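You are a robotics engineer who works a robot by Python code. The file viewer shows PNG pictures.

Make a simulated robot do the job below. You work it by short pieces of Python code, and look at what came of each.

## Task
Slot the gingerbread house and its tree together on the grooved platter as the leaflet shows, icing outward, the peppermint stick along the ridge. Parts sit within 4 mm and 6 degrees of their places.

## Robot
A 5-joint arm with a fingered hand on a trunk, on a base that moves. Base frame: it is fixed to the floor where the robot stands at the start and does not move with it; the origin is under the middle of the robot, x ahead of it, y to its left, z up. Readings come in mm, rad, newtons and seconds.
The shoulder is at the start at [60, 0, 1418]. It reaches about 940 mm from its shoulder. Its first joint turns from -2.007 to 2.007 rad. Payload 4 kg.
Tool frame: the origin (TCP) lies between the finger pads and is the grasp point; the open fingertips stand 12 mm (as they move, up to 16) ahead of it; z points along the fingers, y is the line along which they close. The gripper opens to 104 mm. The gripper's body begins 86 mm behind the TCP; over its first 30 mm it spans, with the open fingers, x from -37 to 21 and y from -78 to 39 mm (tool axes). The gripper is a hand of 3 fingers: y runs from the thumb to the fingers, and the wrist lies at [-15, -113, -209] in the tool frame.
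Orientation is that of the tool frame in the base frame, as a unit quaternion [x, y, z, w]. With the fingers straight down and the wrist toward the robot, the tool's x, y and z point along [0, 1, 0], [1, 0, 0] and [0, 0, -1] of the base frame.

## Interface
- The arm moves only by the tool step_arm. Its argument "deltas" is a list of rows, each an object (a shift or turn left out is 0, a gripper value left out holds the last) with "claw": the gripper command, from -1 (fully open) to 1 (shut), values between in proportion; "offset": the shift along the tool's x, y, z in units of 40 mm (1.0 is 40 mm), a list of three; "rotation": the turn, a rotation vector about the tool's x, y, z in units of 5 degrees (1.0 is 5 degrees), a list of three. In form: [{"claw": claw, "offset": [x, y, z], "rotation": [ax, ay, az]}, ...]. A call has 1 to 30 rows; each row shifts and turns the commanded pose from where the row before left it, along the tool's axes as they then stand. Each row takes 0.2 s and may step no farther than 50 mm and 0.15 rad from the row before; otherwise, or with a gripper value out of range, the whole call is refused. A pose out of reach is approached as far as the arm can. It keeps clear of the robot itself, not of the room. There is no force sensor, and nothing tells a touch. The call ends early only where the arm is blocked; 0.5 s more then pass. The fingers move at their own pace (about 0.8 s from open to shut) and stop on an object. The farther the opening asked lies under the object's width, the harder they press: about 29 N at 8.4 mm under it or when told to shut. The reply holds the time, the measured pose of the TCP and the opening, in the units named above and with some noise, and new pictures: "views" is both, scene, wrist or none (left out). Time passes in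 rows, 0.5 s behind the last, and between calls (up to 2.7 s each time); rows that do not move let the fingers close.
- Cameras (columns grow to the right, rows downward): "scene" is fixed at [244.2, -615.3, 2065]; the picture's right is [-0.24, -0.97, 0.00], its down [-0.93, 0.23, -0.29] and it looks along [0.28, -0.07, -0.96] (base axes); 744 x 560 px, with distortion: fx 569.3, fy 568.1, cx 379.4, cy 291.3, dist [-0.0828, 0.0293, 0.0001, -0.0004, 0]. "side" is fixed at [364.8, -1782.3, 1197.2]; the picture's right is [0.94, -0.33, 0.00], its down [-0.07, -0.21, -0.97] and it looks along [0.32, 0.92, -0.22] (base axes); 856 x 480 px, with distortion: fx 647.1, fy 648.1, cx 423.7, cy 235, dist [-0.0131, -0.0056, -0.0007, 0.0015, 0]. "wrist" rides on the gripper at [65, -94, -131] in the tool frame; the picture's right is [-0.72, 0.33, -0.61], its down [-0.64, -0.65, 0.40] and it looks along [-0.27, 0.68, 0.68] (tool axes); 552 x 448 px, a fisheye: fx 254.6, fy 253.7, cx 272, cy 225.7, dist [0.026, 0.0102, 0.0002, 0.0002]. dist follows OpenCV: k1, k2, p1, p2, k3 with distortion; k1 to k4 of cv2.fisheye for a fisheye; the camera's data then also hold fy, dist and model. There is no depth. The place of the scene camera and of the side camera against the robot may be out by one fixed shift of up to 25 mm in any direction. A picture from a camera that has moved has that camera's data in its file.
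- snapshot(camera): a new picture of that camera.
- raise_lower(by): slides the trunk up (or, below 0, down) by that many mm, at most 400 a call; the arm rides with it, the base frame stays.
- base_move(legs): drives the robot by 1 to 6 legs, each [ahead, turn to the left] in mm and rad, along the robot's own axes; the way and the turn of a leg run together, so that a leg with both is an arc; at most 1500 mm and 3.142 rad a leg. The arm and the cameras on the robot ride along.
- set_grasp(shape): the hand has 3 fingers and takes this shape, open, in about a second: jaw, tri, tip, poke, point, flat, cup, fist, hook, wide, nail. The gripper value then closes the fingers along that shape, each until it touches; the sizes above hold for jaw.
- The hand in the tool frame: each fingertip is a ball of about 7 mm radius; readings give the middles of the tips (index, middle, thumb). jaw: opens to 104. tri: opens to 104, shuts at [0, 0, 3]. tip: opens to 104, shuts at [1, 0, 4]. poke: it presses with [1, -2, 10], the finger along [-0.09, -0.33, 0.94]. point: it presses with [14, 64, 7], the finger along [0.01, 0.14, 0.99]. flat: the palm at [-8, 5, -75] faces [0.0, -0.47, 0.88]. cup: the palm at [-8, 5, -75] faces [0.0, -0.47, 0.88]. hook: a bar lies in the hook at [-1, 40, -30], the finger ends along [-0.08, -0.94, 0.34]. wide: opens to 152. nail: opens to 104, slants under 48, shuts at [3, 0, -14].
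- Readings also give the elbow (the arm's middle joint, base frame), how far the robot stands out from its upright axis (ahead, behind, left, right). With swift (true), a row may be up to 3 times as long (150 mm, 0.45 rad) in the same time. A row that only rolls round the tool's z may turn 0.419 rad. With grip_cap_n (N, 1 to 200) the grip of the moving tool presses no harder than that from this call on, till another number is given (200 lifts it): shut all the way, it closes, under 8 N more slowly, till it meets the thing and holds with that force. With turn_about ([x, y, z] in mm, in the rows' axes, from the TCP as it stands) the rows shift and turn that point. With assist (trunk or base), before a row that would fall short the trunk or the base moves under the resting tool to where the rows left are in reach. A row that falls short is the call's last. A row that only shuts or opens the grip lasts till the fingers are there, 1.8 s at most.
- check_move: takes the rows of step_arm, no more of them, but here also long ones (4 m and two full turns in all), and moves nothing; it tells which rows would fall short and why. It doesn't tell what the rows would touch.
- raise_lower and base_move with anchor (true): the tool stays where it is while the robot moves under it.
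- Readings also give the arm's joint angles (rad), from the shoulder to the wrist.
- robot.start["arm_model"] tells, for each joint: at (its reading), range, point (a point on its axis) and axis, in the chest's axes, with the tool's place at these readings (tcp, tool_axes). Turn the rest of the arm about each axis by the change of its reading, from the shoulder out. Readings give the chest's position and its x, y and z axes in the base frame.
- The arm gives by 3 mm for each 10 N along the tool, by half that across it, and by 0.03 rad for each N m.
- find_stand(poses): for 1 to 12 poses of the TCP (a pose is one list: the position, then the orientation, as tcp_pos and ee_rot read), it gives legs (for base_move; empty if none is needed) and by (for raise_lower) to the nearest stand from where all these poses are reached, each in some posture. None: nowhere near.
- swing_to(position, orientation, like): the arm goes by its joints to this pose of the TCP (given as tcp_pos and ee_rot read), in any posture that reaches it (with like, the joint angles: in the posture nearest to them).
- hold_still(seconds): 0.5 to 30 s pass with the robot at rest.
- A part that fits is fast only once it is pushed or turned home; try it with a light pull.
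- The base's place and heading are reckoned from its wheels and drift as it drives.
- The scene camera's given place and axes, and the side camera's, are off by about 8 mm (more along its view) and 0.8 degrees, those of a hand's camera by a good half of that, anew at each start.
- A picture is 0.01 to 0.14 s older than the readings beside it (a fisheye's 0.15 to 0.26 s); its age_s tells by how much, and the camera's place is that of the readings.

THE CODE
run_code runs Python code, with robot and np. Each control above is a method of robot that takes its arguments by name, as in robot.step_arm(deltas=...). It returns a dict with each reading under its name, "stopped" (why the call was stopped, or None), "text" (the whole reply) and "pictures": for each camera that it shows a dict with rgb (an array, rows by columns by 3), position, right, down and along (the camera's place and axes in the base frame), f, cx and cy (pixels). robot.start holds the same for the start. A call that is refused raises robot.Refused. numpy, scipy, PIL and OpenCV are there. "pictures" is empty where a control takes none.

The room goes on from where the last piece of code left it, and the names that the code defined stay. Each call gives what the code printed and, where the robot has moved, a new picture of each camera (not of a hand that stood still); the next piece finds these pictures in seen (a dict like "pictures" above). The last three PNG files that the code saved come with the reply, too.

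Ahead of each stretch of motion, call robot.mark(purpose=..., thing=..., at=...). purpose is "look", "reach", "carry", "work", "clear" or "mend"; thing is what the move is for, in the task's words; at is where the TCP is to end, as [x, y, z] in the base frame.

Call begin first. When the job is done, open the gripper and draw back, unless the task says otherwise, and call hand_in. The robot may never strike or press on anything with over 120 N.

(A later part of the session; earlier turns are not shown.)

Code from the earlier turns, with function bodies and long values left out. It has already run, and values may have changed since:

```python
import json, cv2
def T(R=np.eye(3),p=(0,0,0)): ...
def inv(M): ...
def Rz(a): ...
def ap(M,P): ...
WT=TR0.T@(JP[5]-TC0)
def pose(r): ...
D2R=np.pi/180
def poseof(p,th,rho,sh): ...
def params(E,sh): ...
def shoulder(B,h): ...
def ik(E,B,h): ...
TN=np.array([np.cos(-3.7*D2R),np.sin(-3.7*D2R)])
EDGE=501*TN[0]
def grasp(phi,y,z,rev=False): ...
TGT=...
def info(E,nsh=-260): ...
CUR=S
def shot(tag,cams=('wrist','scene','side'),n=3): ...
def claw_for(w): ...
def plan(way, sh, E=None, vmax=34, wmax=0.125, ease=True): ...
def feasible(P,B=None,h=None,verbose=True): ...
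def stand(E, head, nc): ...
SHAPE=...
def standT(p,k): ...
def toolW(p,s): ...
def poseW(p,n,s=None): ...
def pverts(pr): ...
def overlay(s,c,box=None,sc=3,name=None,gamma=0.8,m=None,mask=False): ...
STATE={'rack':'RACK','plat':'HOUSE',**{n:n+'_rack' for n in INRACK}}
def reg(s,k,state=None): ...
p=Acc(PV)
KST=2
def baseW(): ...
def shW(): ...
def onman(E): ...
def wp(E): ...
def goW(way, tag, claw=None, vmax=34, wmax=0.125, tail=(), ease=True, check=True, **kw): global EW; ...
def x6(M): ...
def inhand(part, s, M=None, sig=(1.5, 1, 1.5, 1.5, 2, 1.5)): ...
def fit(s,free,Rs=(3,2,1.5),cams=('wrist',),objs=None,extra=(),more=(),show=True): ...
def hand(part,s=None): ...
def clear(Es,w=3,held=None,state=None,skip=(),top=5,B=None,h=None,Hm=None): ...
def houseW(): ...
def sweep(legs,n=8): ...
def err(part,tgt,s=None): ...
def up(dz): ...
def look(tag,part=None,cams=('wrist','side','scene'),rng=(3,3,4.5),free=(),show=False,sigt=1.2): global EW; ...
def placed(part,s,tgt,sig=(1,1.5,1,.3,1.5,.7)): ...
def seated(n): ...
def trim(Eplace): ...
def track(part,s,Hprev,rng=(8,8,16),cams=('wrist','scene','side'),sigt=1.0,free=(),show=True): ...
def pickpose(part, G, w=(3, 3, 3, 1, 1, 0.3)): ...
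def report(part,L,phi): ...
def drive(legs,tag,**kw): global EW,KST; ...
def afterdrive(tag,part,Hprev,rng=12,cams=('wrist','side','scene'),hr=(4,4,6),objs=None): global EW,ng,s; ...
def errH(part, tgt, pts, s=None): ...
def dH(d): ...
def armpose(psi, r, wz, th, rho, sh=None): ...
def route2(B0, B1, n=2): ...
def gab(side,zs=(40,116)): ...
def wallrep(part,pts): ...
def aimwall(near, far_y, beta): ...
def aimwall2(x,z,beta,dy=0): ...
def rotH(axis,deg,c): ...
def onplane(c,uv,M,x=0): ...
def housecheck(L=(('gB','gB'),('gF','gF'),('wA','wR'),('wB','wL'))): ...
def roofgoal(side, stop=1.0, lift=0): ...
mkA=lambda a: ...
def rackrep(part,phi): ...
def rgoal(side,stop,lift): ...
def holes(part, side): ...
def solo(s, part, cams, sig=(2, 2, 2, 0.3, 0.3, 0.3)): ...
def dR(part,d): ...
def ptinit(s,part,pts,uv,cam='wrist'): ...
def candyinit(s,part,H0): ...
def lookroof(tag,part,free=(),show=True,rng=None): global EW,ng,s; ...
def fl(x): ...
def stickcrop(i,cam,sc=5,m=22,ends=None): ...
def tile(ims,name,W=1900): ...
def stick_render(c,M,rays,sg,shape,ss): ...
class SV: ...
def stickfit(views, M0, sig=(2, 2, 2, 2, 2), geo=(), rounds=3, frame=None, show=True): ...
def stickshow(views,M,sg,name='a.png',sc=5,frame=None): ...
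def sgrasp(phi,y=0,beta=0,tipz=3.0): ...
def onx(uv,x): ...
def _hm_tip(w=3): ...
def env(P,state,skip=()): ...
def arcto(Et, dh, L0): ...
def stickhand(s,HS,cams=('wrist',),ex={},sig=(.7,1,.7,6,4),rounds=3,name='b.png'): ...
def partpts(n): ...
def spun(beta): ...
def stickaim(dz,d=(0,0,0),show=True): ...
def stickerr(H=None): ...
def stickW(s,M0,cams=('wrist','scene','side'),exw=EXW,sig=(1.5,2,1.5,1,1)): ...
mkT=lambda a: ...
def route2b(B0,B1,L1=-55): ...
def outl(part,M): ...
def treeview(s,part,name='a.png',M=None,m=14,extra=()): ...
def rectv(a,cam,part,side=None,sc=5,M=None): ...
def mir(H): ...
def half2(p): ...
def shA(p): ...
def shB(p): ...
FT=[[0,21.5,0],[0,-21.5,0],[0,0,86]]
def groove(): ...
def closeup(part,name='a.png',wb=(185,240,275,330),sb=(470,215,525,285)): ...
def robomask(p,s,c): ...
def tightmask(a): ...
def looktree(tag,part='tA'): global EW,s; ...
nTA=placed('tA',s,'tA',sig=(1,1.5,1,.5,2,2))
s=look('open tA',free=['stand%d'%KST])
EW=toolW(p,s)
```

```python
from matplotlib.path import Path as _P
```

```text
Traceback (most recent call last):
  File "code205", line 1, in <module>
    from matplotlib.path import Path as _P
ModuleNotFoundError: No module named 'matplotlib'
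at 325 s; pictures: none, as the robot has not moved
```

```python
TIPS=np.array([[6,8,3.8],[-10.5,8,3],[0,-7,2]])
def margins(G,part='tB'):
    V=pverts(SHAPE[part](p)[0]); V=V[:len(V)//2,1:].astype(np.float32); return [round(cv2.pointPolygonTest(V.reshape(-1,1,2),(float(y),float(z)),True),1) for y,z in ap(G,TIPS)[:,1:]]
def sideB(phi,yi=-14,zi=41.5):
    G=grasp(phi,0,0); tp=ap(G,TIPS); return T(p=[0,yi-tp[0,1],zi-tp[0,2]])@G
B,h=baseW(); MB=poseW(p,'tB_rack'); st_={k:v for k,v in STATE.items() if k!='tB'}
for phi in(52,58,64):
  for zi in(40,42):
    G=sideB(phi,-14,zi); print(phi,zi,ap(G,TIPS)[:,1:].round(1).tolist(),margins(G))
    if zi==40: continue
    for nm,E in(('pick',MB@G),('place',houseW()@TGT['tL']@G)):
        Bq=stand(E,(86 if nm=='pick' else 62)*D2R,-322 if nm=='pick' else -295); print('  ',nm,info(E,-310 if nm=='pick' else -268),end=''); clear([E],w=22,state=st_,B=Bq,h=h,top=7)
```

```text
52 40 [[-14.0, 40.0], [-24.8, 27.5], [-19.1, 36.4]] [6.1, 5.4, 4.3]
52 42 [[-14.0, 42.0], [-24.8, 29.5], [-19.1, 38.4]] [5.1, 4.2, 3.1]
   pick psi  42.2 th 119.4 roll   64.7 reach  447 wrist z 1024 shoulder  127  -987  clear: middle-rack 9.3@0, thumb-rack 17.7@0, index-rack 22.1@0, middle-table 26.7@0, middle-disc 32.1@0, thumb-table 35.4@0, index-table 40.1@0
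   place psi -40.4 th 119.5 roll   64.8 reach  610 wrist z 1026 shoulder  218  -217  clear: index-tA 5.6@0, thumb-tA 10.0@0, middle-tA 16.0@0, middle-plat 18.7@0, thumb-plat 23.7@0, index-plat 27.1@0, middle-table 29.0@0
58 40 [[-14.0, 40.0], [-23.4, 26.4], [-18.7, 35.9]] [6.1, 4.7, 5.0]
58 42 [[-14.0, 42.0], [-23.4, 28.4], [-18.7, 37.9]] [5.1, 5.9, 3.7]
   pick psi  44.3 th 115.0 roll   69.3 reach  465 wrist z 1004 shoulder  124 -1022  clear: middle-rack 8.3@0, thumb-rack 17.2@0, index-rack 22.0@0, middle-table 25.6@0, middle-disc 26.8@0, palm-disc 34.4@0, thumb-table 34.9@0
   place psi -38.3 th 115.1 roll   69.4 reach  581 wrist z 1007 shoulder  216  -253  clear: index-tA 5.7@0, thumb-tA 9.5@0, middle-tA 14.6@0, middle-plat 17.0@0, thumb-plat 23.1@0, index-plat 27.1@0, middle-table 27.9@0
64 40 [[-14.0, 40.0], [-22.0, 25.5], [-18.2, 35.4]] [6.1, 3.8, 5.6]
64 42 [[-14.0, 42.0], [-22.0, 27.5], [-18.2, 37.4]] [5.1, 5.8, 4.4]
   pick psi  45.9 th 110.4 roll   73.5 reach  480 wrist z  984 shoulder  122 -1052  clear: middle-rack 7.5@0, thumb-rack 16.7@0, middle-disc 20.6@0, index-rack 22.0@0, middle-table 24.7@0, palm-disc 24.8@0, thumb-table 34.5@0
   place psi -36.7 th 110.5 roll   73.7 reach  559 wrist z  986 shoulder  214  -280  clear: index-tA 5.7@0, thumb-tA 9.1@0, middle-tA 13.0@0, middle-plat 15.4@0, thumb-plat 22.5@0, ring-disc 24.1@0, middle-table 27.0@0
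at 325 s; pictures: none, as the robot has not moved
```

```python
phiB=58; GB=sideB(phiB,-13.5,41.5); EB=MB@GB; print(margins(GB))
lg,B4=arcto(EB,3.0*D2R,-520); print(lg,B4[:2].round(0),B4[2]/D2R,B4[:2]@TN-EDGE,ik(EB,B4,h))
Epre=up(72)@EB@T(p=[0,0,-62]); Epre=poseof(Epre[:3,3],*params(EB,shoulder(B4,h))[1:3],shoulder(B4,h))
Mb=lambda b:T(Rz(b[2]),[b[0],b[1],0]); Ec=Mb(B)@inv(Mb(B4))@Epre; print(Epre[:3,3].round(0),Ec[:3,3].round(0))
P0,th0,rho0=wp(EW); P1,th1,rho1=wp(Ec); mix=lambda t:(th0+t*(th1-th0),rho0+t*(rho1-rho0))
way=[(P0+[0,4,40],th0,rho0),(P0+[-8,8,82],th0,rho0),(np.array([770,-660,1015.]),*mix(0.12)),(np.array([690,-400,1025.]),*mix(0.55)),(P1,th1,rho1)]
Pp=plan(way,shW(),onman(EW),44,0.125); print(len(Pp),feasible(Pp,B,h)); clear(Pp[:3],w=26,B=B,h=h); clear(Pp[3:],w=26,B=B,h=h,top=7)
print([(inv(houseW())@E)[:3,3].round(0).tolist() for E in Pp[:6]])
EWs=EW; EW=Ec; sw=sweep(lg,24); EW=EWs; clear(sw,w=26)
```

```text
[5.7, 6.2, 4.4]
[[-551.651    0.052]] [   93. -1108.] 85.9101721172859 -335.26768935318887 (array([ 0.727,  0.901,  1.707, -0.602,  1.209]), np.float64(512.6545183472732), np.float64(-0.00011857572037481858))
[ 580. -573. 1011.] [ 661.  -50. 1011.]
rows 20 joint margins [0.23 0.54 0.31 1.51 1.79] max wrist dist 612 off 0.00 deg
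20 True
  clear: middle-tA 6.6@0, index-tA 7.1@0, thumb-tA 11.2@0, thumb-plat 41.4@0, index-plat 43.3@0
  clear: index-rA 60.0@0, index-gF 64.6@0, middle-tA 69.7@0, index-tA 70.5@0, thumb-rA 73.5@0, index-wA 74.4@0, middle-rA 74.7@0
[[-36.0, -151.0, 61.0], [-39.0, -147.0, 104.0], [-65.0, -136.0, 131.0], [-105.0, -119.0, 140.0], [-142.0, -98.0, 145.0], [-165.0, -61.0, 148.0]]
  clear: middle-tB 36.3@20, thumb-tB 41.0@20, index-tB 48.3@20, palm-tB 72.0@16, middle-post 76.3@0
at 325 s; pictures: none, as the robot has not moved
```

```python
way[0]=(P0+[1,4,40],th0,rho0); way[1]=(P0+[0,8,84],th0,rho0)
Pp=plan(way,shW(),onman(EW),44,0.125); c_=clear(Pp[:3],w=32,B=B,h=h); assert c_>8
robot.mark(purpose='clear',thing='tree half with the top slot',at=[float(a) for a in ap(inv(standT(p,KST)),Ec[:3,3])])
r=goW(way,'back tA',claw=claw_for(32),vmax=44,wmax=0.125)
robot.mark(purpose='reach',thing='tree half with the bottom slot',at=[float(a) for a in ap(inv(standT(p,KST)),EB[:3,3])])
r=drive(lg,'drive tB'); s=afterdrive('stand tB',None,None,rng=14)
fit(s,[nTA,'tB_rack','stand%d'%KST],cams=('wrist','side','scene')); EW=toolW(p,s)
B,h=baseW(); MB=poseW(p,'tB_rack'); print(B[:2].round(1),B[2]/D2R,B[:2]@TN-EDGE,h,'trim',trim(MB@GB)[0]); print(errH('tA','tA',FT).round(1).tolist(),err('tA','tA').round(2))
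overlay(s,'wrist',None,2,'b.png'); treeview(s,'tA',m=14,extra=groove())
```

```text
clear: middle-tA 10.3@0, index-tA 10.9@0, thumb-tA 13.5@0, thumb-plat 40.8@0, index-plat 43.6@0
rows 21 joint margins [0.23 0.54 0.31 1.51 1.79] max wrist dist 614 off 0.00 deg
back tA t 330.0 stop None tcp [618.6, -33.6, 1002.7] w 31.9 q [ 0.777  0.602  1.916 -0.515  1.203] base [130.5, -562.3, 1.489] chest [128.4, -564.9, 1108.4]
  reading - plan (tool axes) mm [-6.  -1.2  4.8] deg [ 0.02 -0.08 -0.51] tips [[6.7, 22.3, 4.3], [-11.1, 23.1, 4.0], [0.6, -23.0, 2.9]]
drive tB t 333.2 stop None tcp [558.7, -556.1, 1000.8] w 31.9 q [ 0.778  0.604  1.916 -0.518  1.203] base [103.3, -1114.9, 1.551] chest [102.1, -1115.7, 1109.0]
relocate [0.66 0.   0.   0.  ] 1334
stand tB/wr n1227 0.17
   d_115 [ 0.59  0.01 -0.38  0.02  0.06  0.03] +- [0.51 0.6  0.57 0.1  0.05 0.08]
   stand19 [-4.46  5.86  0.49  0.04 -0.02 -2.42] +- [1.41 1.32 0.43 0.04 0.04 0.12]
stand tB/wr n1229 0.17 | stand tB/si n964 0.18 | stand tB/sc n1176 0.16
   d_115 [ 0.6   0.01 -0.38  0.02  0.06  0.03] +- [0.51 0.6  0.57 0.1  0.05 0.08]
   stand19 [-4.46  5.85  0.49  0.04 -0.02 -2.42] +- [1.41 1.32 0.43 0.04 0.04 0.12]
stand tB/wr n1222 0.16 | stand tB/si n964 0.18 | stand tB/sc n1177 0.16
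   d_115 [ 0.73  0.01 -0.46  0.04  0.02  0.06] +- [0.51 0.6  0.57 0.1  0.05 0.08]
   tA_p113 [ 0.03 -0.05  0.    0.    0.31  0.34] +- [0.47 0.24 0.   0.   0.47 0.67]
   tB_rack [ 1.08  0.14  0.    0.    0.01 -0.03] +- [0.39 0.26 0.   0.   0.33 0.27]
   stand19 [-4.98  6.33  0.6   0.04 -0.02 -2.46] +- [1.42 1.35 0.43 0.04 0.04 0.12]
[   96.7 -1110.1] 86.50411802554488 -331.86040114724176 1109.6013619517798 trim 0.05083172192486359
[[-0.1, -0.0, 0.0], [0.2, -0.0, -0.0], [0.5, -0.0, -0.0]] [ 0.03 -0.05  0.   -0.    0.31  0.34]
at 333 s; pictures: scene, wrist, side, b.png, a.png
```

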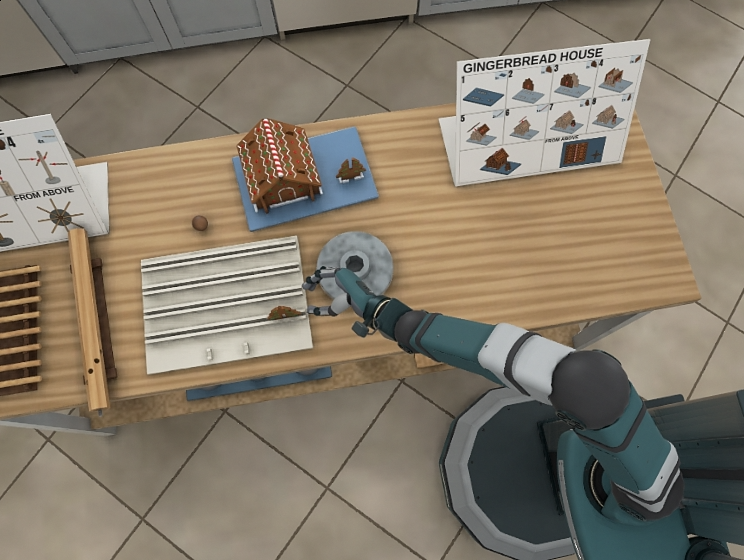

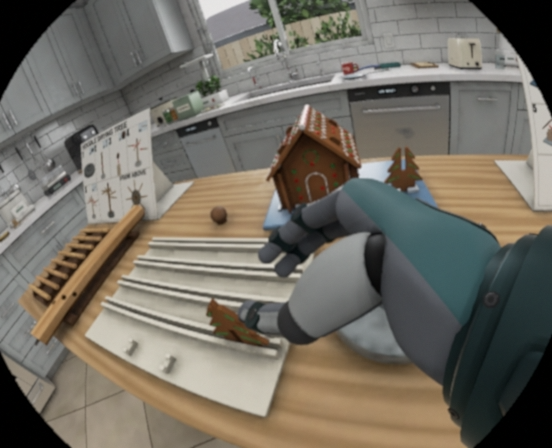

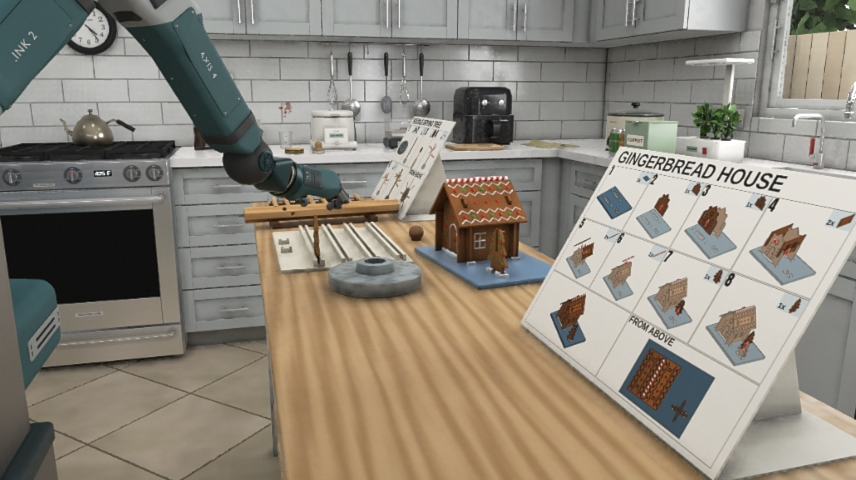

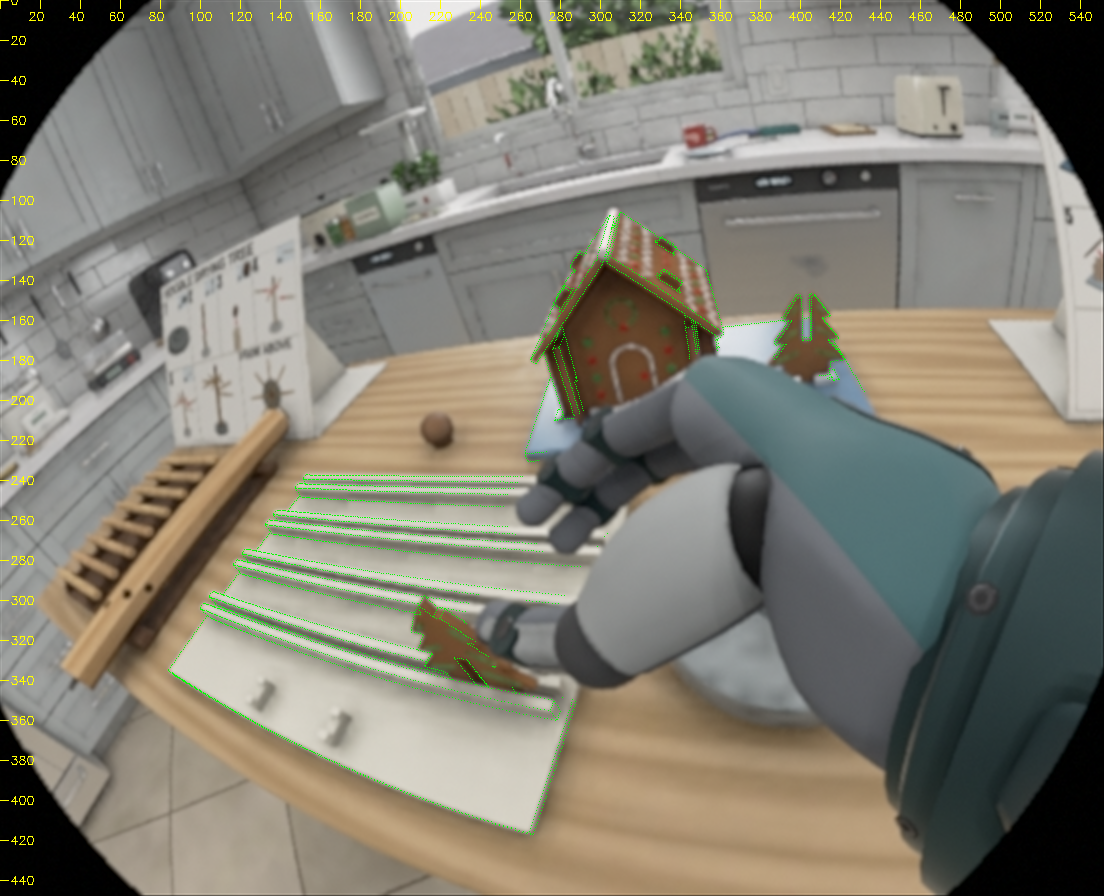

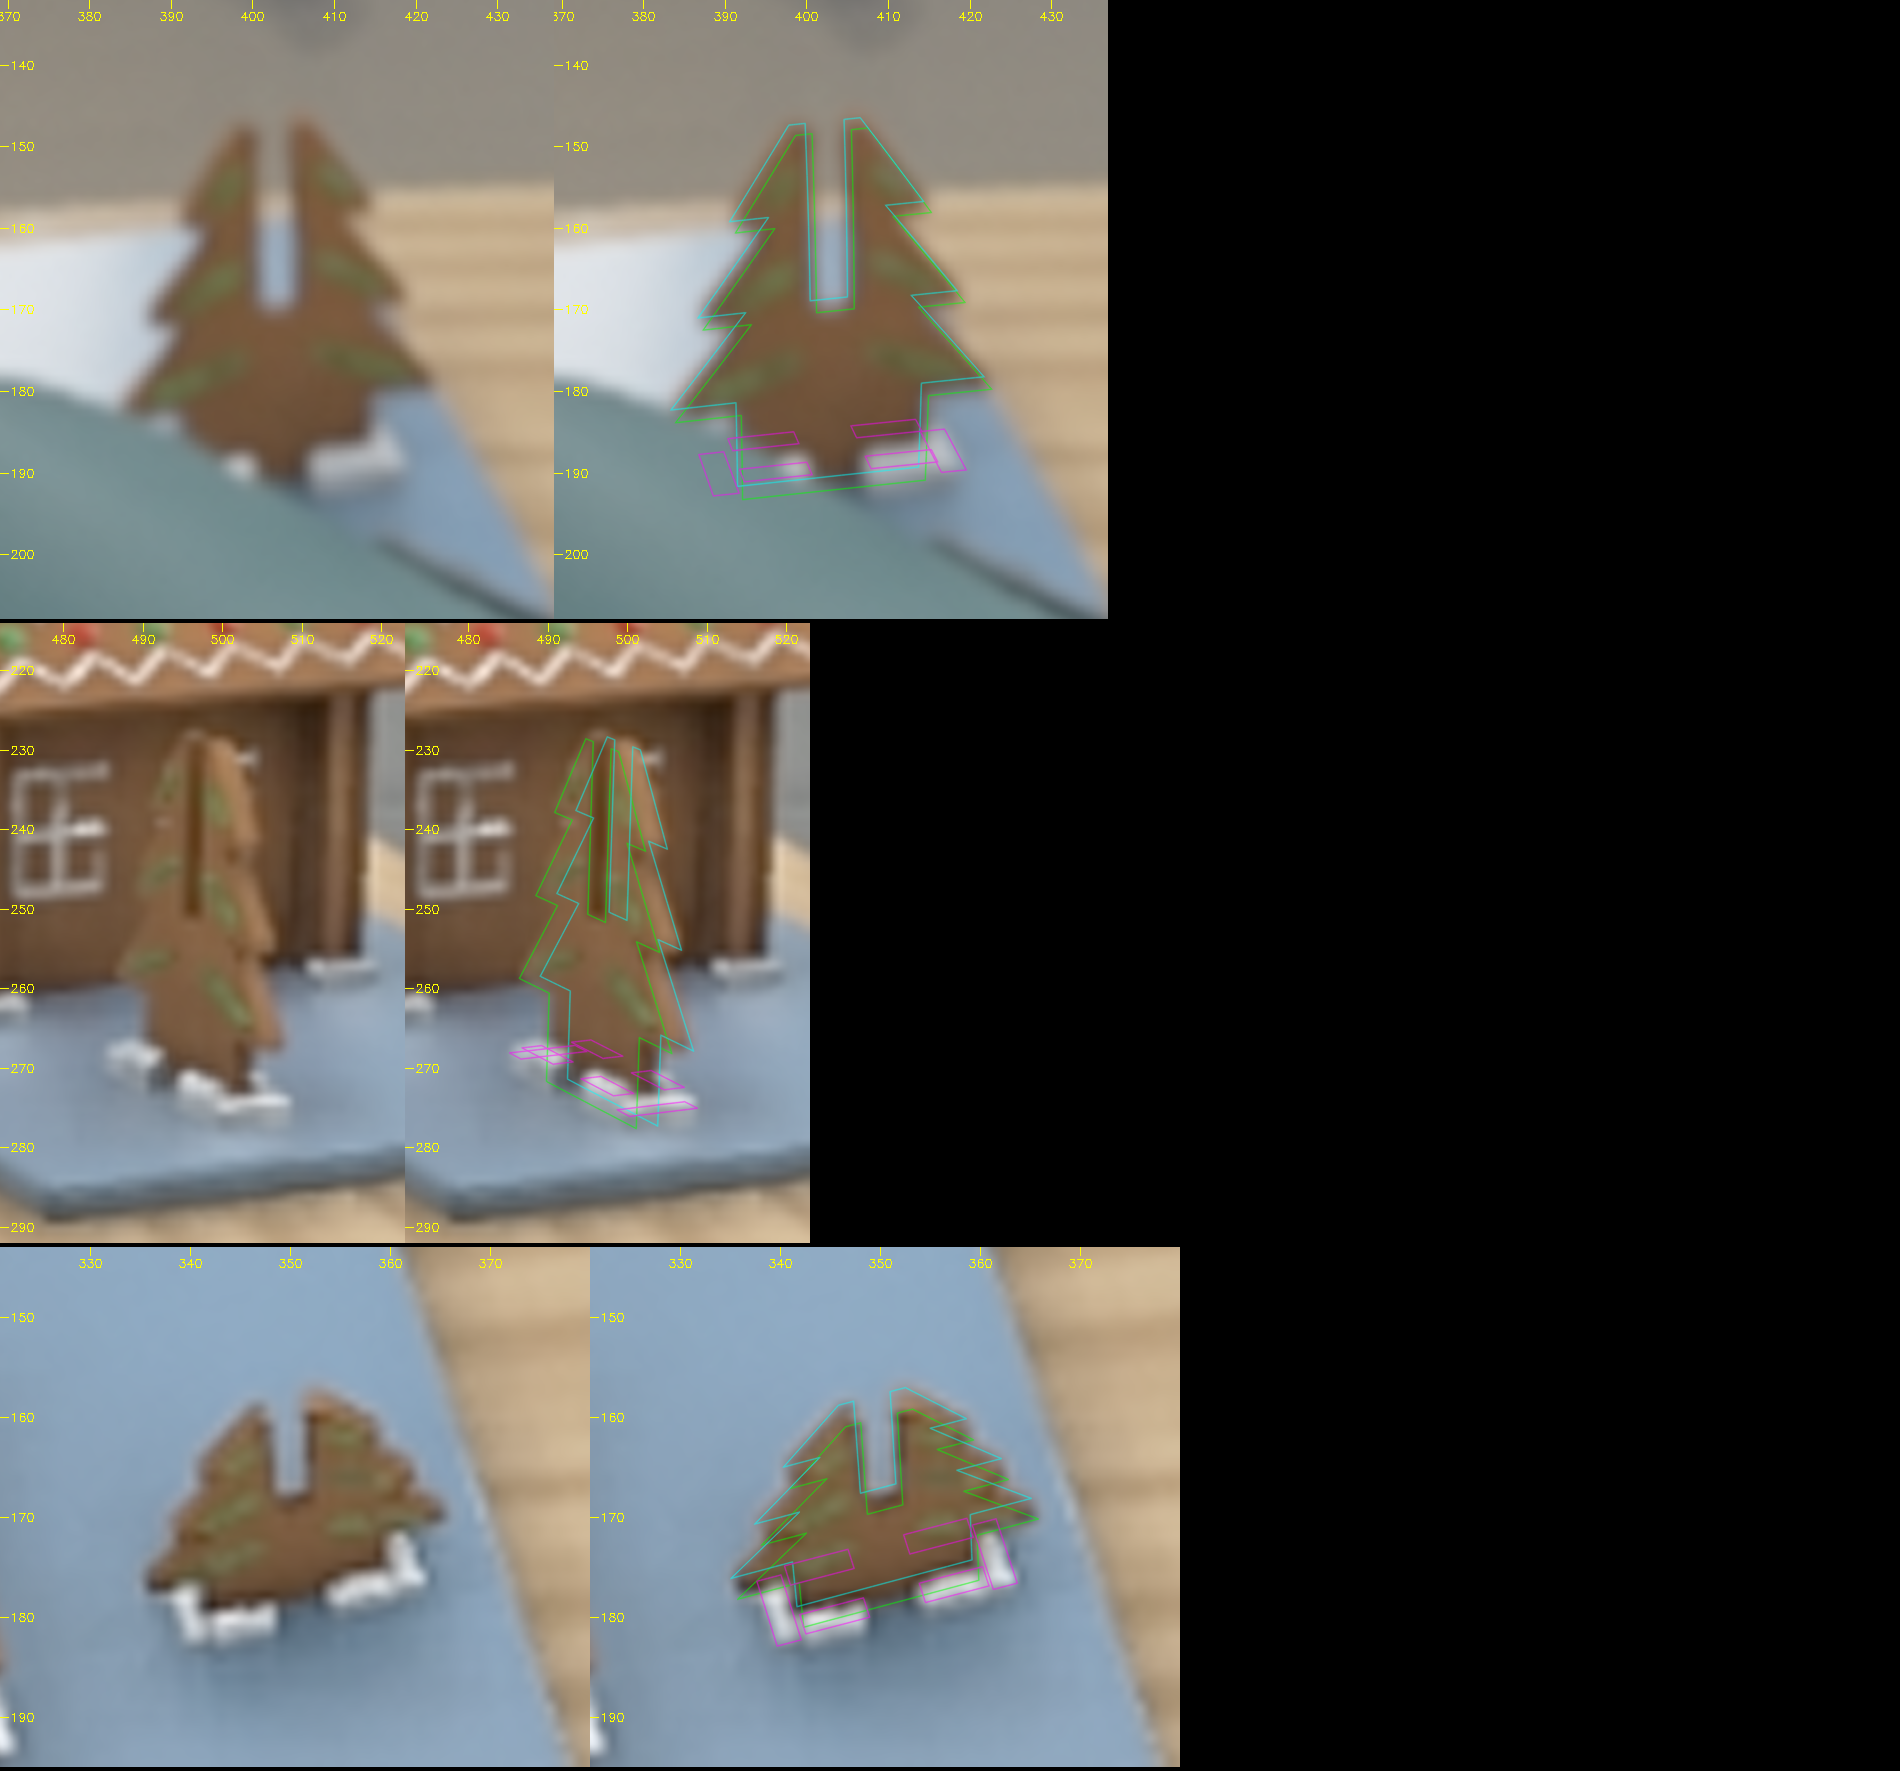

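```python
EB=pickpose('tB',GB); E1=EB@T(p=[0,0,-14]); way=[up(30)@EB@T(p=[0,0,-42]),E1]
Pp=plan([wp(a) for a in way],shW(),onman(EW),22); c_=clear(Pp,w=26,B=B,h=h,top=6); assert c_>7
robot.mark(purpose='reach',thing='tree half with the bottom slot',at=[float(a) for a in ap(inv(standT(p,KST)),EB[:3,3])])
r=goW(way,'pre tB',claw=claw_for(25),vmax=22,tail=[None,None])
s=look('pre tB',free=['stand%d'%KST,'tB_rack'],show=True); Gr=rackrep('tB',phiB)
EB=pickpose('tB',GB); r=goW([EB],'down tB',vmax=7,tail=[None,None])
s=look('down tB',free=['stand%d'%KST,'tB_rack'],show=True); Gr=rackrep('tB',phiB); print(margins(Gr))
treeview(s,'tB',m=22)
```

```text
best reachable error [ 0.   -0.    0.    0.    0.    0.01]
  clear: thumb-tB 9.2@5, index-tB 9.2@5, middle-tB 10.8@5, middle-rack 15.5@5, thumb-rack 24.3@5, middle-disc 26.8@5
rows 6 joint margins [1.18 0.95 0.66 1.4  1.8 ] max wrist dist 503 off 0.00 deg
pre tB t 334.9 stop None tcp [563.3, -518.8, 912.6] w 22.1 q [ 0.744  0.867  1.754 -0.614  1.203] base [103.3, -1114.7, 1.549] chest [102.0, -1116.0, 1109.0]
  reading - plan (tool axes) mm [-0.3  0.5 -1.2] deg [-0.11  0.07 -0.09] tips [[6.0, 18.9, 4.3], [-11.4, 19.5, 4.3], [0.0, -20.1, 3.2]]
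pre tB/wr n1740 0.22 | pre tB/si n800 0.20 | pre tB/sc n1162 0.16
   d_116 [ 0.45  0.01 -0.28  0.03 -0.25  0.02] +- [0.51 0.6  0.56 0.1  0.04 0.07]
   stand19 [-3.52  6.86  0.37 -0.   -0.01 -2.33] +- [1.43 1.28 0.43 0.03 0.04 0.12]
   tB_rack [ 1.04 -0.23  0.    0.   -0.04  0.09] +- [0.23 0.19 0.   0.   0.18 0.22]
  tool against plan [-0.14  0.91 -1.47 -0.09 -0.16 -0.08] d [ 0.45  0.01 -0.28  0.03 -0.25  0.02]
  tips y [-24.7 -35.  -28.9] z [49.3 35.6 44.8] across 1.09 | in hand [0.6 0.4 0. ]
  best reachable error [-0.    0.    0.   -0.   -0.   -0.09]
rows 3 joint margins [1.21 1.19 0.82 1.4  1.79] max wrist dist 511 off 0.00 deg
down tB t 336.2 stop None tcp [562.1, -507.3, 905.8] w 22.1 q [ 0.733  0.895  1.716 -0.602  1.215] base [103.3, -1114.7, 1.549] chest [102.0, -1116.0, 1109.0]
  reading - plan (tool axes) mm [ 0.8 -0.8  0.8] deg [0.15 0.03 0.23] tips [[6.0, 18.9, 4.3], [-11.4, 19.5, 4.3], [0.0, -20.1, 3.2]]
down tB/wr n1805 0.22 | down tB/si n802 0.20 | down tB/sc n1160 0.16
   d_117 [-0.23  0.    0.14  0.03 -0.01  0.04] +- [0.51 0.6  0.57 0.1  0.04 0.07]
   stand19 [-4.54  6.24 -0.19 -0.01  0.02 -2.42] +- [1.44 1.28 0.43 0.03 0.04 0.12]
   tB_rack [1.24 0.04 0.   0.   0.   0.36] +- [0.23 0.19 0.   0.   0.17 0.22]
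  tool against plan [ 0.73 -0.49  0.71  0.16 -0.02  0.26] d [-0.23  0.    0.14  0.03 -0.01  0.04]
  tips y [-14.7 -24.9 -18.9] z [41.2 27.5 36.9] across -0.33 | in hand [ 0.2  0.  -0.5]
[5.5, 5.5, 4.5]
at 336 s; pictures: scene, wrist, side, a.png
```

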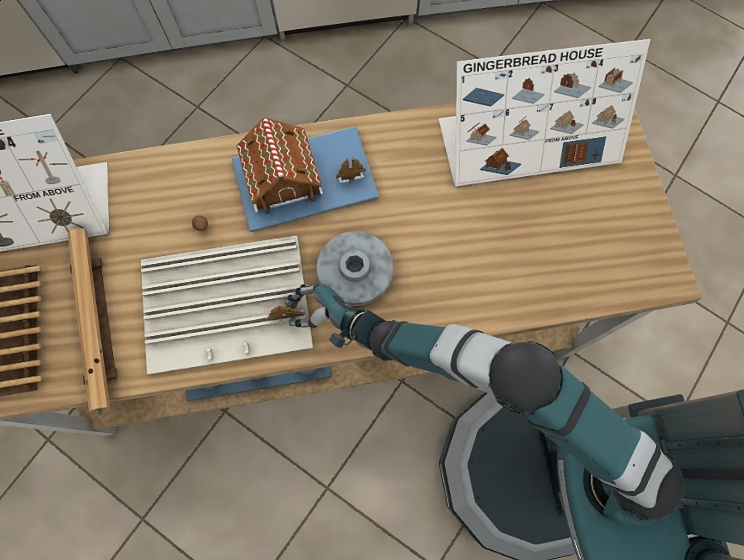

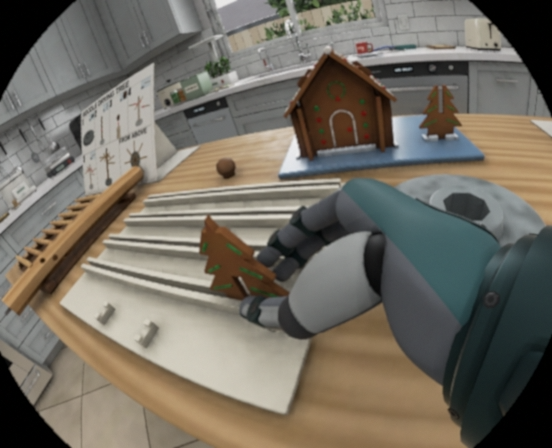

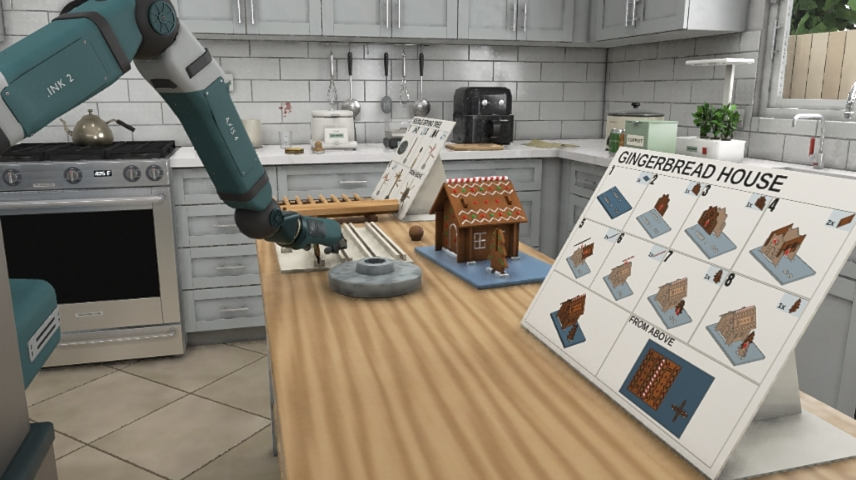

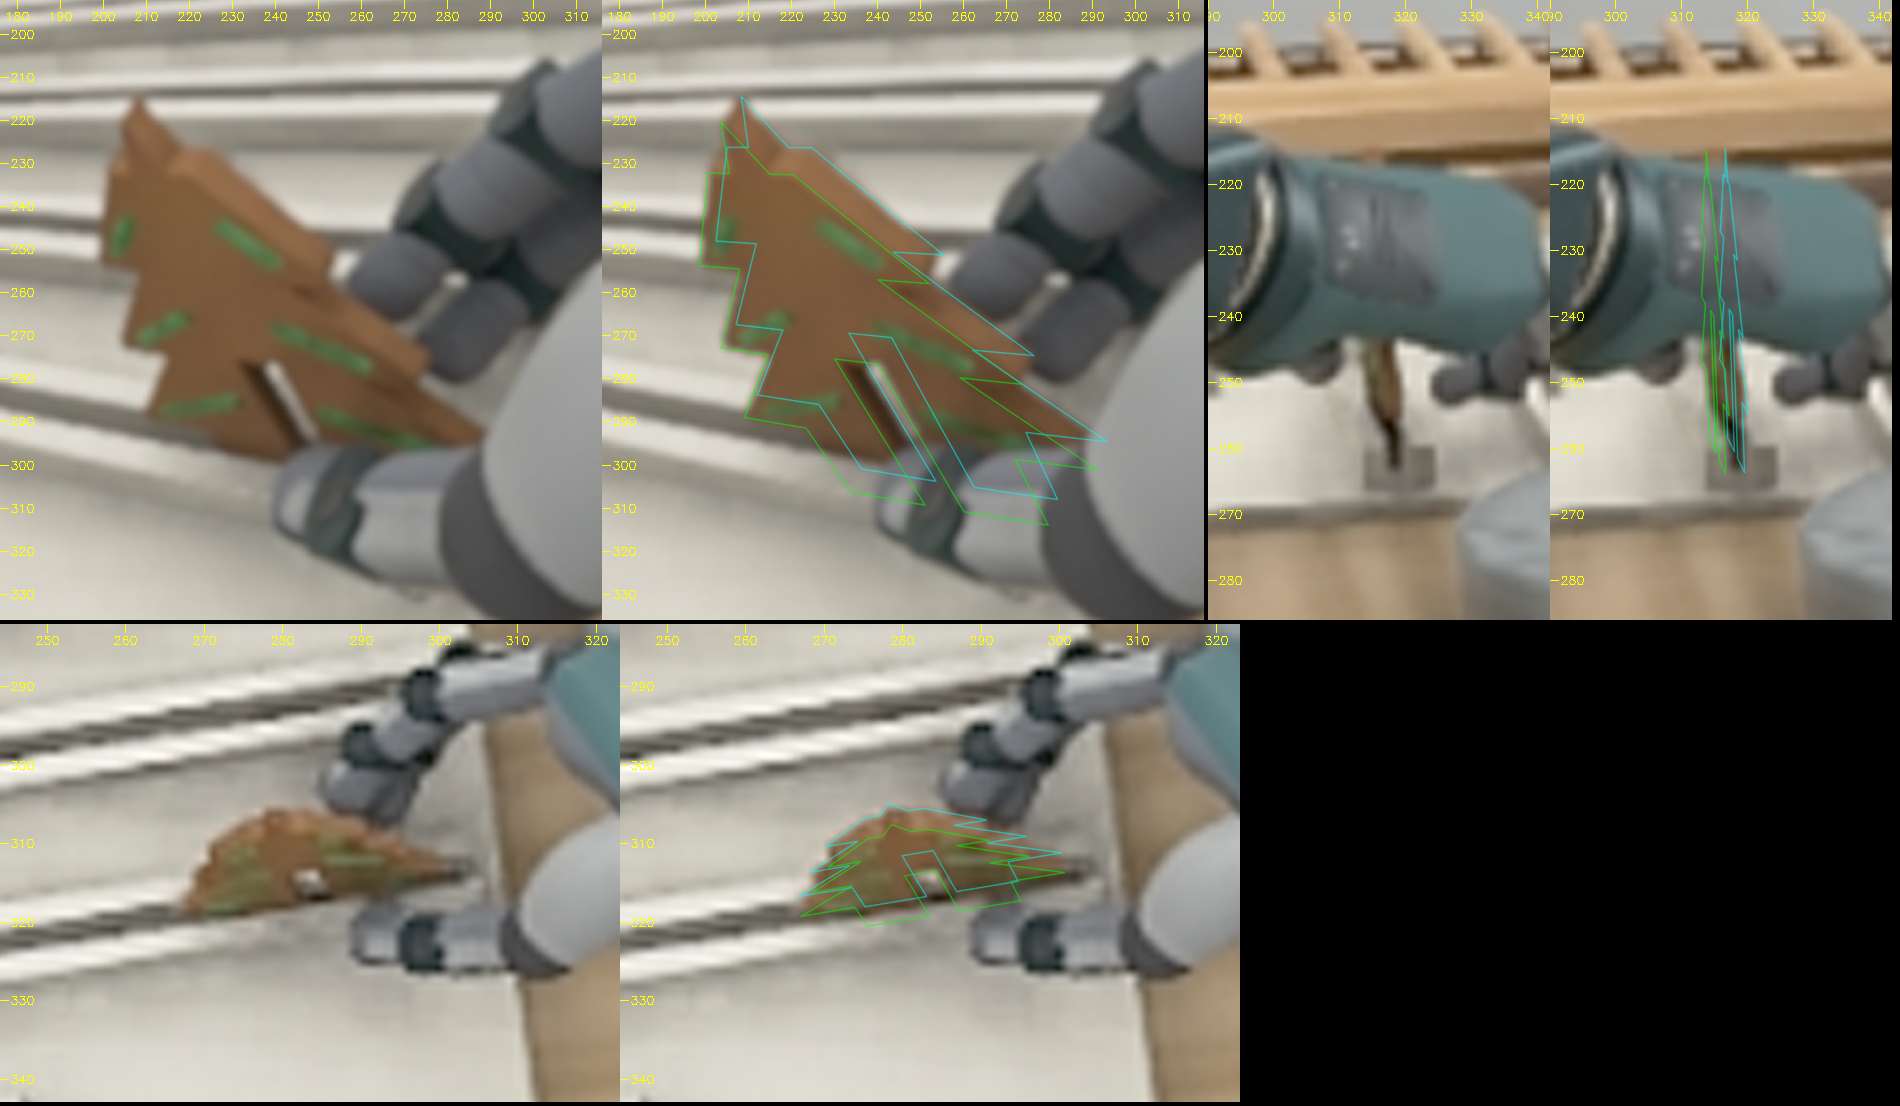

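```python
r=goW([],'grip tB',tail=[claw_for(8),1.0,None]); s=look('grip tB'); inhand('tB',s); fit(s,[STATE['tB']],cams=('wrist','side','scene')); report('tB',36,phiB); HB0=hand('tB'); print(margins(inv(HB0)))
GTB=poseW(p,nTA)@T(Rz(-np.pi/2)); GTB=houseW()@TGT['tL']
robot.mark(purpose='carry',thing='tree half with the bottom slot',at=[float(a) for a in ap(inv(standT(p,KST)),(GTB@inv(HB0))[:3,3])])
r=goW([up(28)@EW],'lift tB',vmax=11,tail=[None,None]); s=look('lift tB','tB',show=True); report('tB',36,phiB); print(x6(inv(HB0)@hand('tB')).round(2),margins(inv(hand('tB'))))
treeview(s,'tB',m=22)
```

```text
grip tB t 338.4 stop None tcp [564.2, -508.5, 906.1] w 6.0 q [ 0.733  0.895  1.716 -0.604  1.215] base [103.3, -1114.7, 1.549] chest [102.1, -1116.0, 1109.0]
  reading - plan (tool axes) mm [-0.3  1.8 -1. ] deg [-0.12  0.09 -0.19] tips [[3.0, 8.7, 3.2], [-11.9, 9.4, 3.5], [0.5, -5.9, 1.2]]
  tool against plan [ 0.23  0.66 -0.97 -0.09  0.06 -0.04] d [ 0.97 -0.44 -0.47  0.01 -0.05  0.11]
grip tB/wr n1789 0.22 | grip tB/si n798 0.19 | grip tB/sc n1156 0.16
   d_118 [ 0.97 -0.43 -0.48  0.01 -0.05  0.11] +- [0.14 0.08 0.15 0.03 0.02 0.03]
   tB_h118 [ 1.01 -1.07 -0.64  0.47  0.17 -0.29] +- [0.53 0.45 0.47 0.33 0.48 0.7 ]
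  tips from end [20.6 12.8 17.6] z [40.1 27.3 39.1] across [ 8.   8.7 -6.6] | in hand [ 0.16  0.44 -0.15]
[5.6, 6.1, 4.0]
rows 4 joint margins [1.22 1.15 0.83 1.41 1.79] max wrist dist 510 off 0.00 deg
lift tB t 339.7 stop None tcp [561.4, -506.8, 933.3] w 6.1 q [ 0.731  0.831  1.738 -0.559  1.215] base [103.3, -1114.7, 1.549] chest [102.1, -1115.9, 1109.0]
  reading - plan (tool axes) mm [-0.4 -1.7  1.8] deg [ 0.02 -0.07 -0.04] tips [[3.0, 8.7, 3.2], [-11.9, 9.4, 3.5], [0.5, -5.9, 1.2]]
lift tB/wr n1600 0.21 | lift tB/si n848 0.19 | lift tB/sc n1153 0.16
   d_119 [ 0.34 -0.4  -0.42  0.04 -0.08  0.04] +- [0.18 0.09 0.18 0.04 0.03 0.04]
   tB_h119_g [ 0.57  1.7  -1.08  4.26 -1.06  3.86] +- [0.12 0.37 0.4  0.35 0.2  0.39]
  tool against plan [-0.07 -1.62  1.03  0.12 -0.06  0.04] d [ 0.34 -0.4  -0.42  0.04 -0.08  0.04]
  tips from end [21.  13.4 18.4] z [39.8 27.  37.3] across [ 6.4  8.1 -8.1] | in hand [ 4.4  -0.61  3.73]
[-2.63 -1.36  0.84 -1.04  5.54  1.52] [6.1, 6.6, 5.9]
at 340 s; pictures: scene, wrist, side, a.png
```

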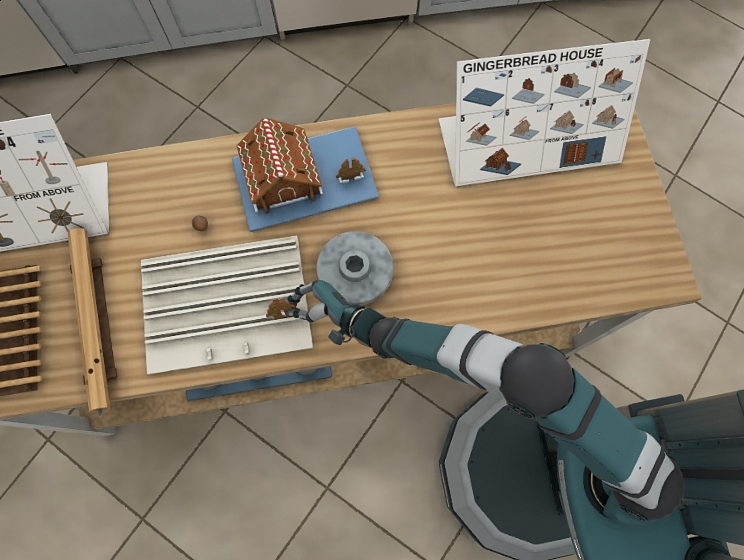

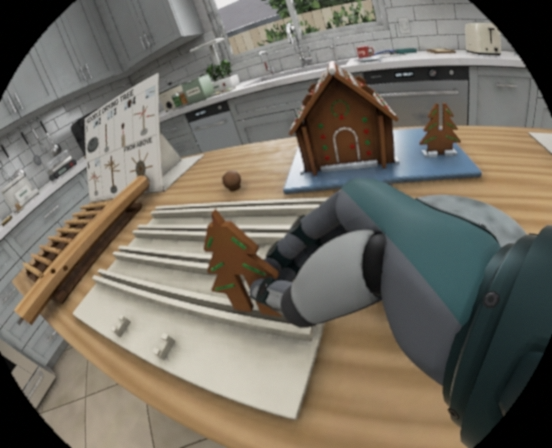

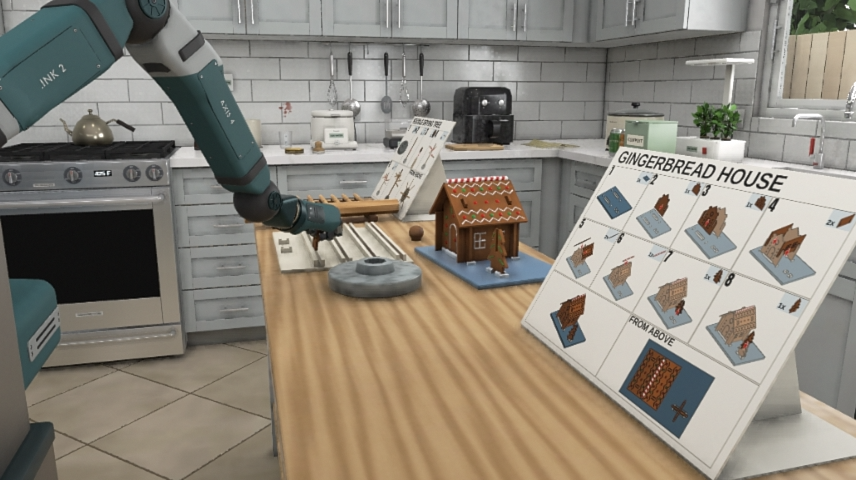

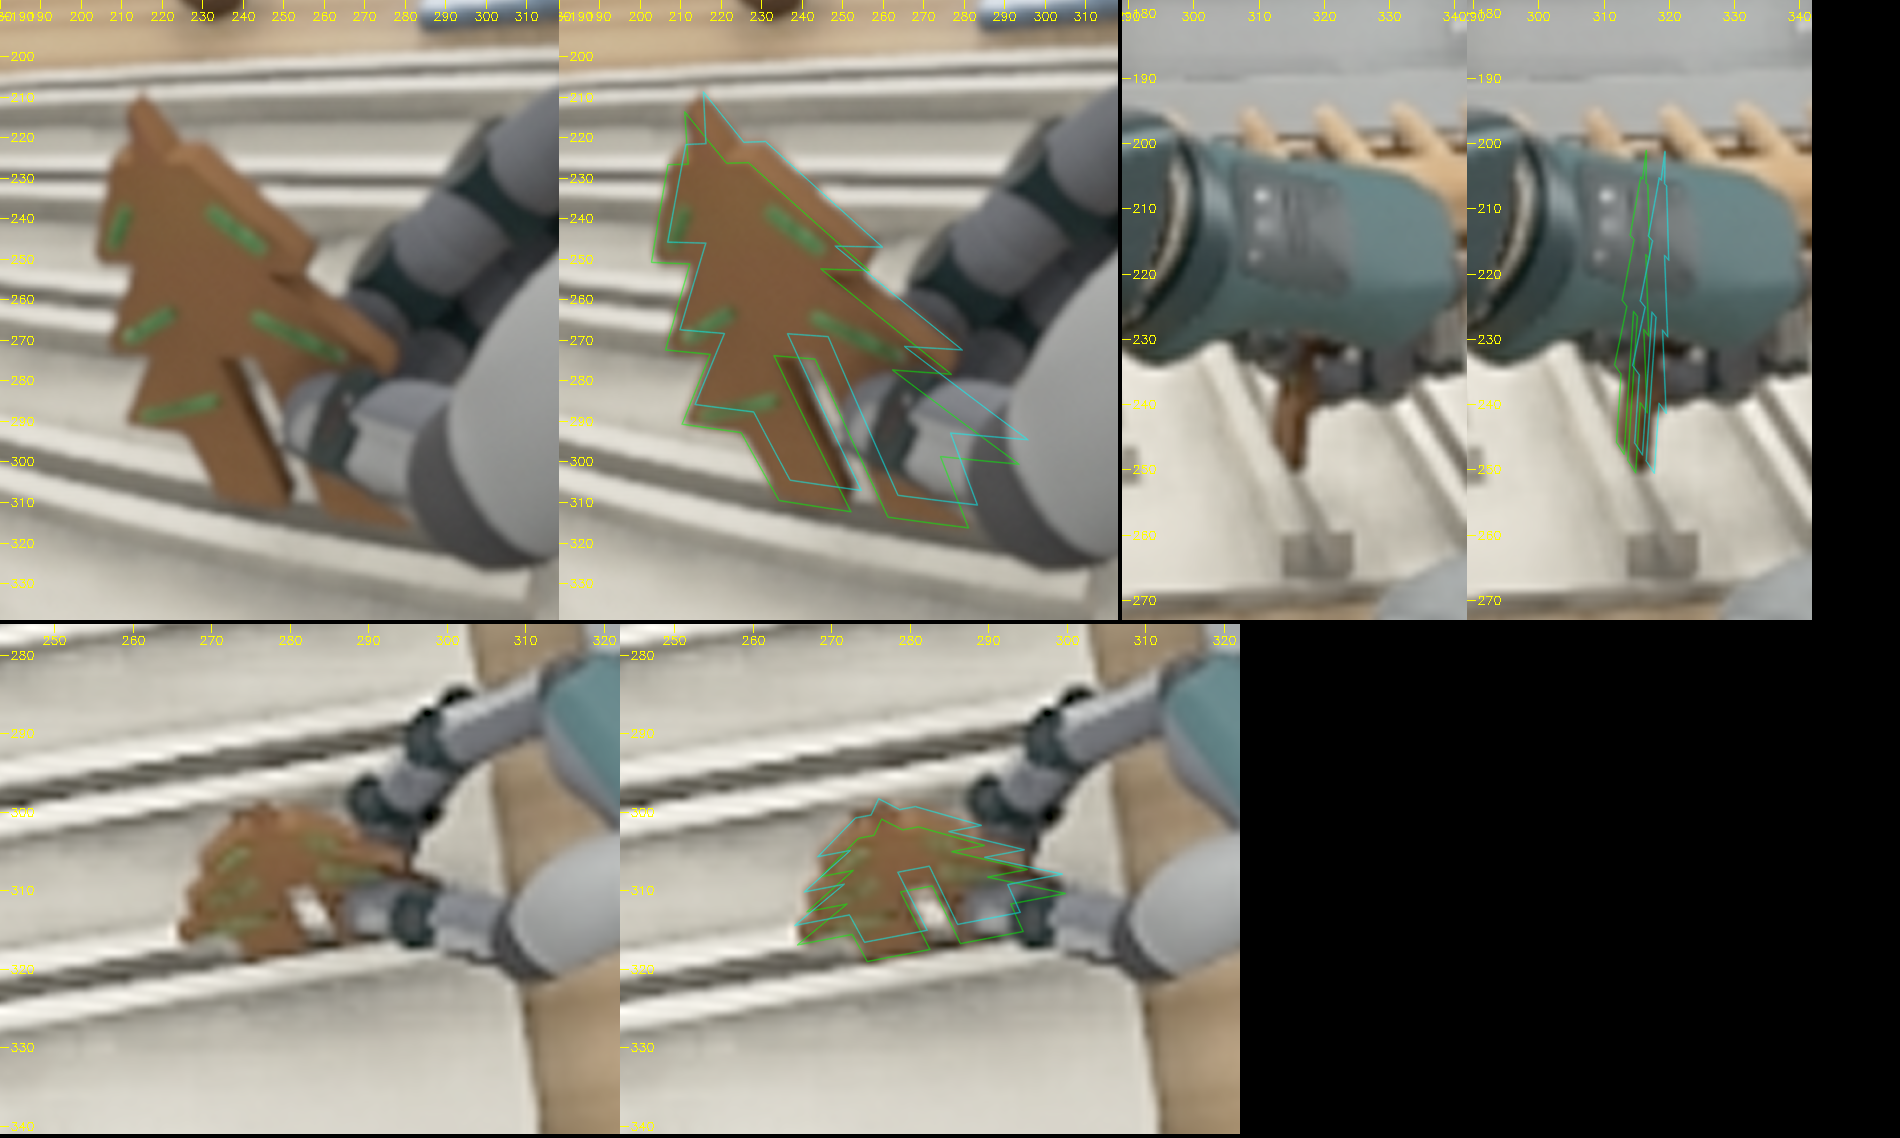

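```python
B,h=baseW(); HB=hand('tB'); Epl=GTB@inv(HB); print(info(Epl,-272)); B5=stand(Epl,62*D2R,-297); print(B5,ik(Epl,B5,h),ik(up(96)@Epl,B5,h)); lg=route2(B,B5)
clear([Epl,up(45)@Epl,up(94)@Epl],w=4,held=None,state={k:v for k,v in STATE.items() if k!='tB'},B=B5,h=h,top=8)
psi_,th_,rho_,_=params(Epl,shoulder(B5,h)); q1=(B5[2]-psi_)/D2R; wz=ap(Epl,WT)[2]; print(q1,th_/D2R,rho_/D2R)
Ec=armpose(B[2]/D2R-q1,385,wz+105,th_/D2R,rho_/D2R); print(Ec[:3,3].round(0))
P0,th0,rho0=wp(EW); way=[(P0+[0,-12,50],th0,rho0),wp(armpose(22,440,wz+100,th_/D2R,rho_/D2R)),wp(Ec)]; Pp=plan(way,shW(),onman(EW),40,0.1); print(len(Pp)); clear(Pp,w=4,held='tB',B=B,h=h)
EWs=EW; EW=Ec; sw=sweep(lg,24); EW=EWs; clear(sw,w=4,held='tB'); print([E[:2,3].round(0).tolist() for E in sw[::6]],sw[-1][:3,3].round(0))
```

```text
psi -41.6 th 110.8 roll   65.5 reach  613 wrist z  993 shoulder  216  -189
[ 187.726 -242.064    1.082] (array([ 1.808,  1.174,  1.141, -0.381,  1.144]), np.float64(624.6257887266917), np.float64(-0.00012164852313285199)) (array([ 1.808,  0.986,  1.206, -0.258,  1.144]), np.float64(614.0473065958361), np.float64(-0.00012164852313285199))
legs [[755.0, -1.5], [120.0, -23.0]] n from -331 to -297
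  clear: index-tA 4.1@0, thumb-tA 6.9@0, middle-tA 12.9@0, middle-plat 16.3@0, thumb-plat 21.0@0, index-plat 26.9@0, middle-table 27.9@0, thumb-rA 33.9@0
103.59552790796859 110.8419400925738 65.5267248618997
[  691. -1191.  1013.]
20
  clear: tB-rack 32.5@0, tB-table 51.1@0, middle-rack 53.1@0, tB-disc 56.6@4, thumb-rack 62.6@0
  clear: tB-rB 45.3@20, tB-rA 51.3@18, tB-stick 59.6@19, tB-wB 64.6@21, tB-gF 65.9@21
[[693.0, -1160.0], [704.0, -975.0], [717.0, -791.0], [732.0, -607.0], [743.0, -458.0], [734.0, -487.0], [722.0, -515.0], [708.0, -541.0]] [ 694. -562. 1013.]
at 340 s; pictures: none, as the robot has not moved
```

```python
Ec=armpose(B[2]/D2R-q1+2,368,wz+108,th_/D2R,rho_/D2R); way=[(P0+[0,-12,50],th0,rho0),wp(armpose(22,430,wz+102,th_/D2R,rho_/D2R)),wp(Ec)]
Hp=hand('tB'); r=goW(way,'raise tB',vmax=40,wmax=0.1,tail=[None,None])
s=reg(shot('raise tB'),KST); ng=track('tB',s,Hp,rng=(4,4,6),cams=('wrist',),show=False); report('tB',36,phiB); HB=hand('tB'); print(margins(inv(HB)))
EW=standT(p,KST)@pose(CUR); Epl=GTB@inv(HB); print(info(Epl,-272)); treeview(s,'tB',m=22)
```

```text
rows 19 joint margins [0.18 0.74 0.3  1.25 1.79] max wrist dist 501 off 0.00 deg
raise tB t 344.8 stop None tcp [685.9, -1147.8, 1016.4] w 6.1 q [ 1.773  0.44   2.241 -0.75   1.15 ] base [103.3, -1114.7, 1.549] chest [102.1, -1116.0, 1109.0]
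  reading - plan (tool axes) mm [0.2 0.8 0.5] deg [-0.24  0.45  0.06] tips [[3.0, 8.7, 3.2], [-11.9, 9.4, 3.5], [-1.3, -5.7, 1.6]]
  tips from end [21.2 13.6 18.2] z [39.7 27.  35.7] across [ 6.3  7.8 -7.9] | in hand [ 4.85 -0.39  2.8 ]
[6.3, 6.6, 6.1]
psi -42.4 th 111.4 roll   65.8 reach  623 wrist z  994 shoulder  217  -175
at 345 s; pictures: scene, wrist, side, a.png
```

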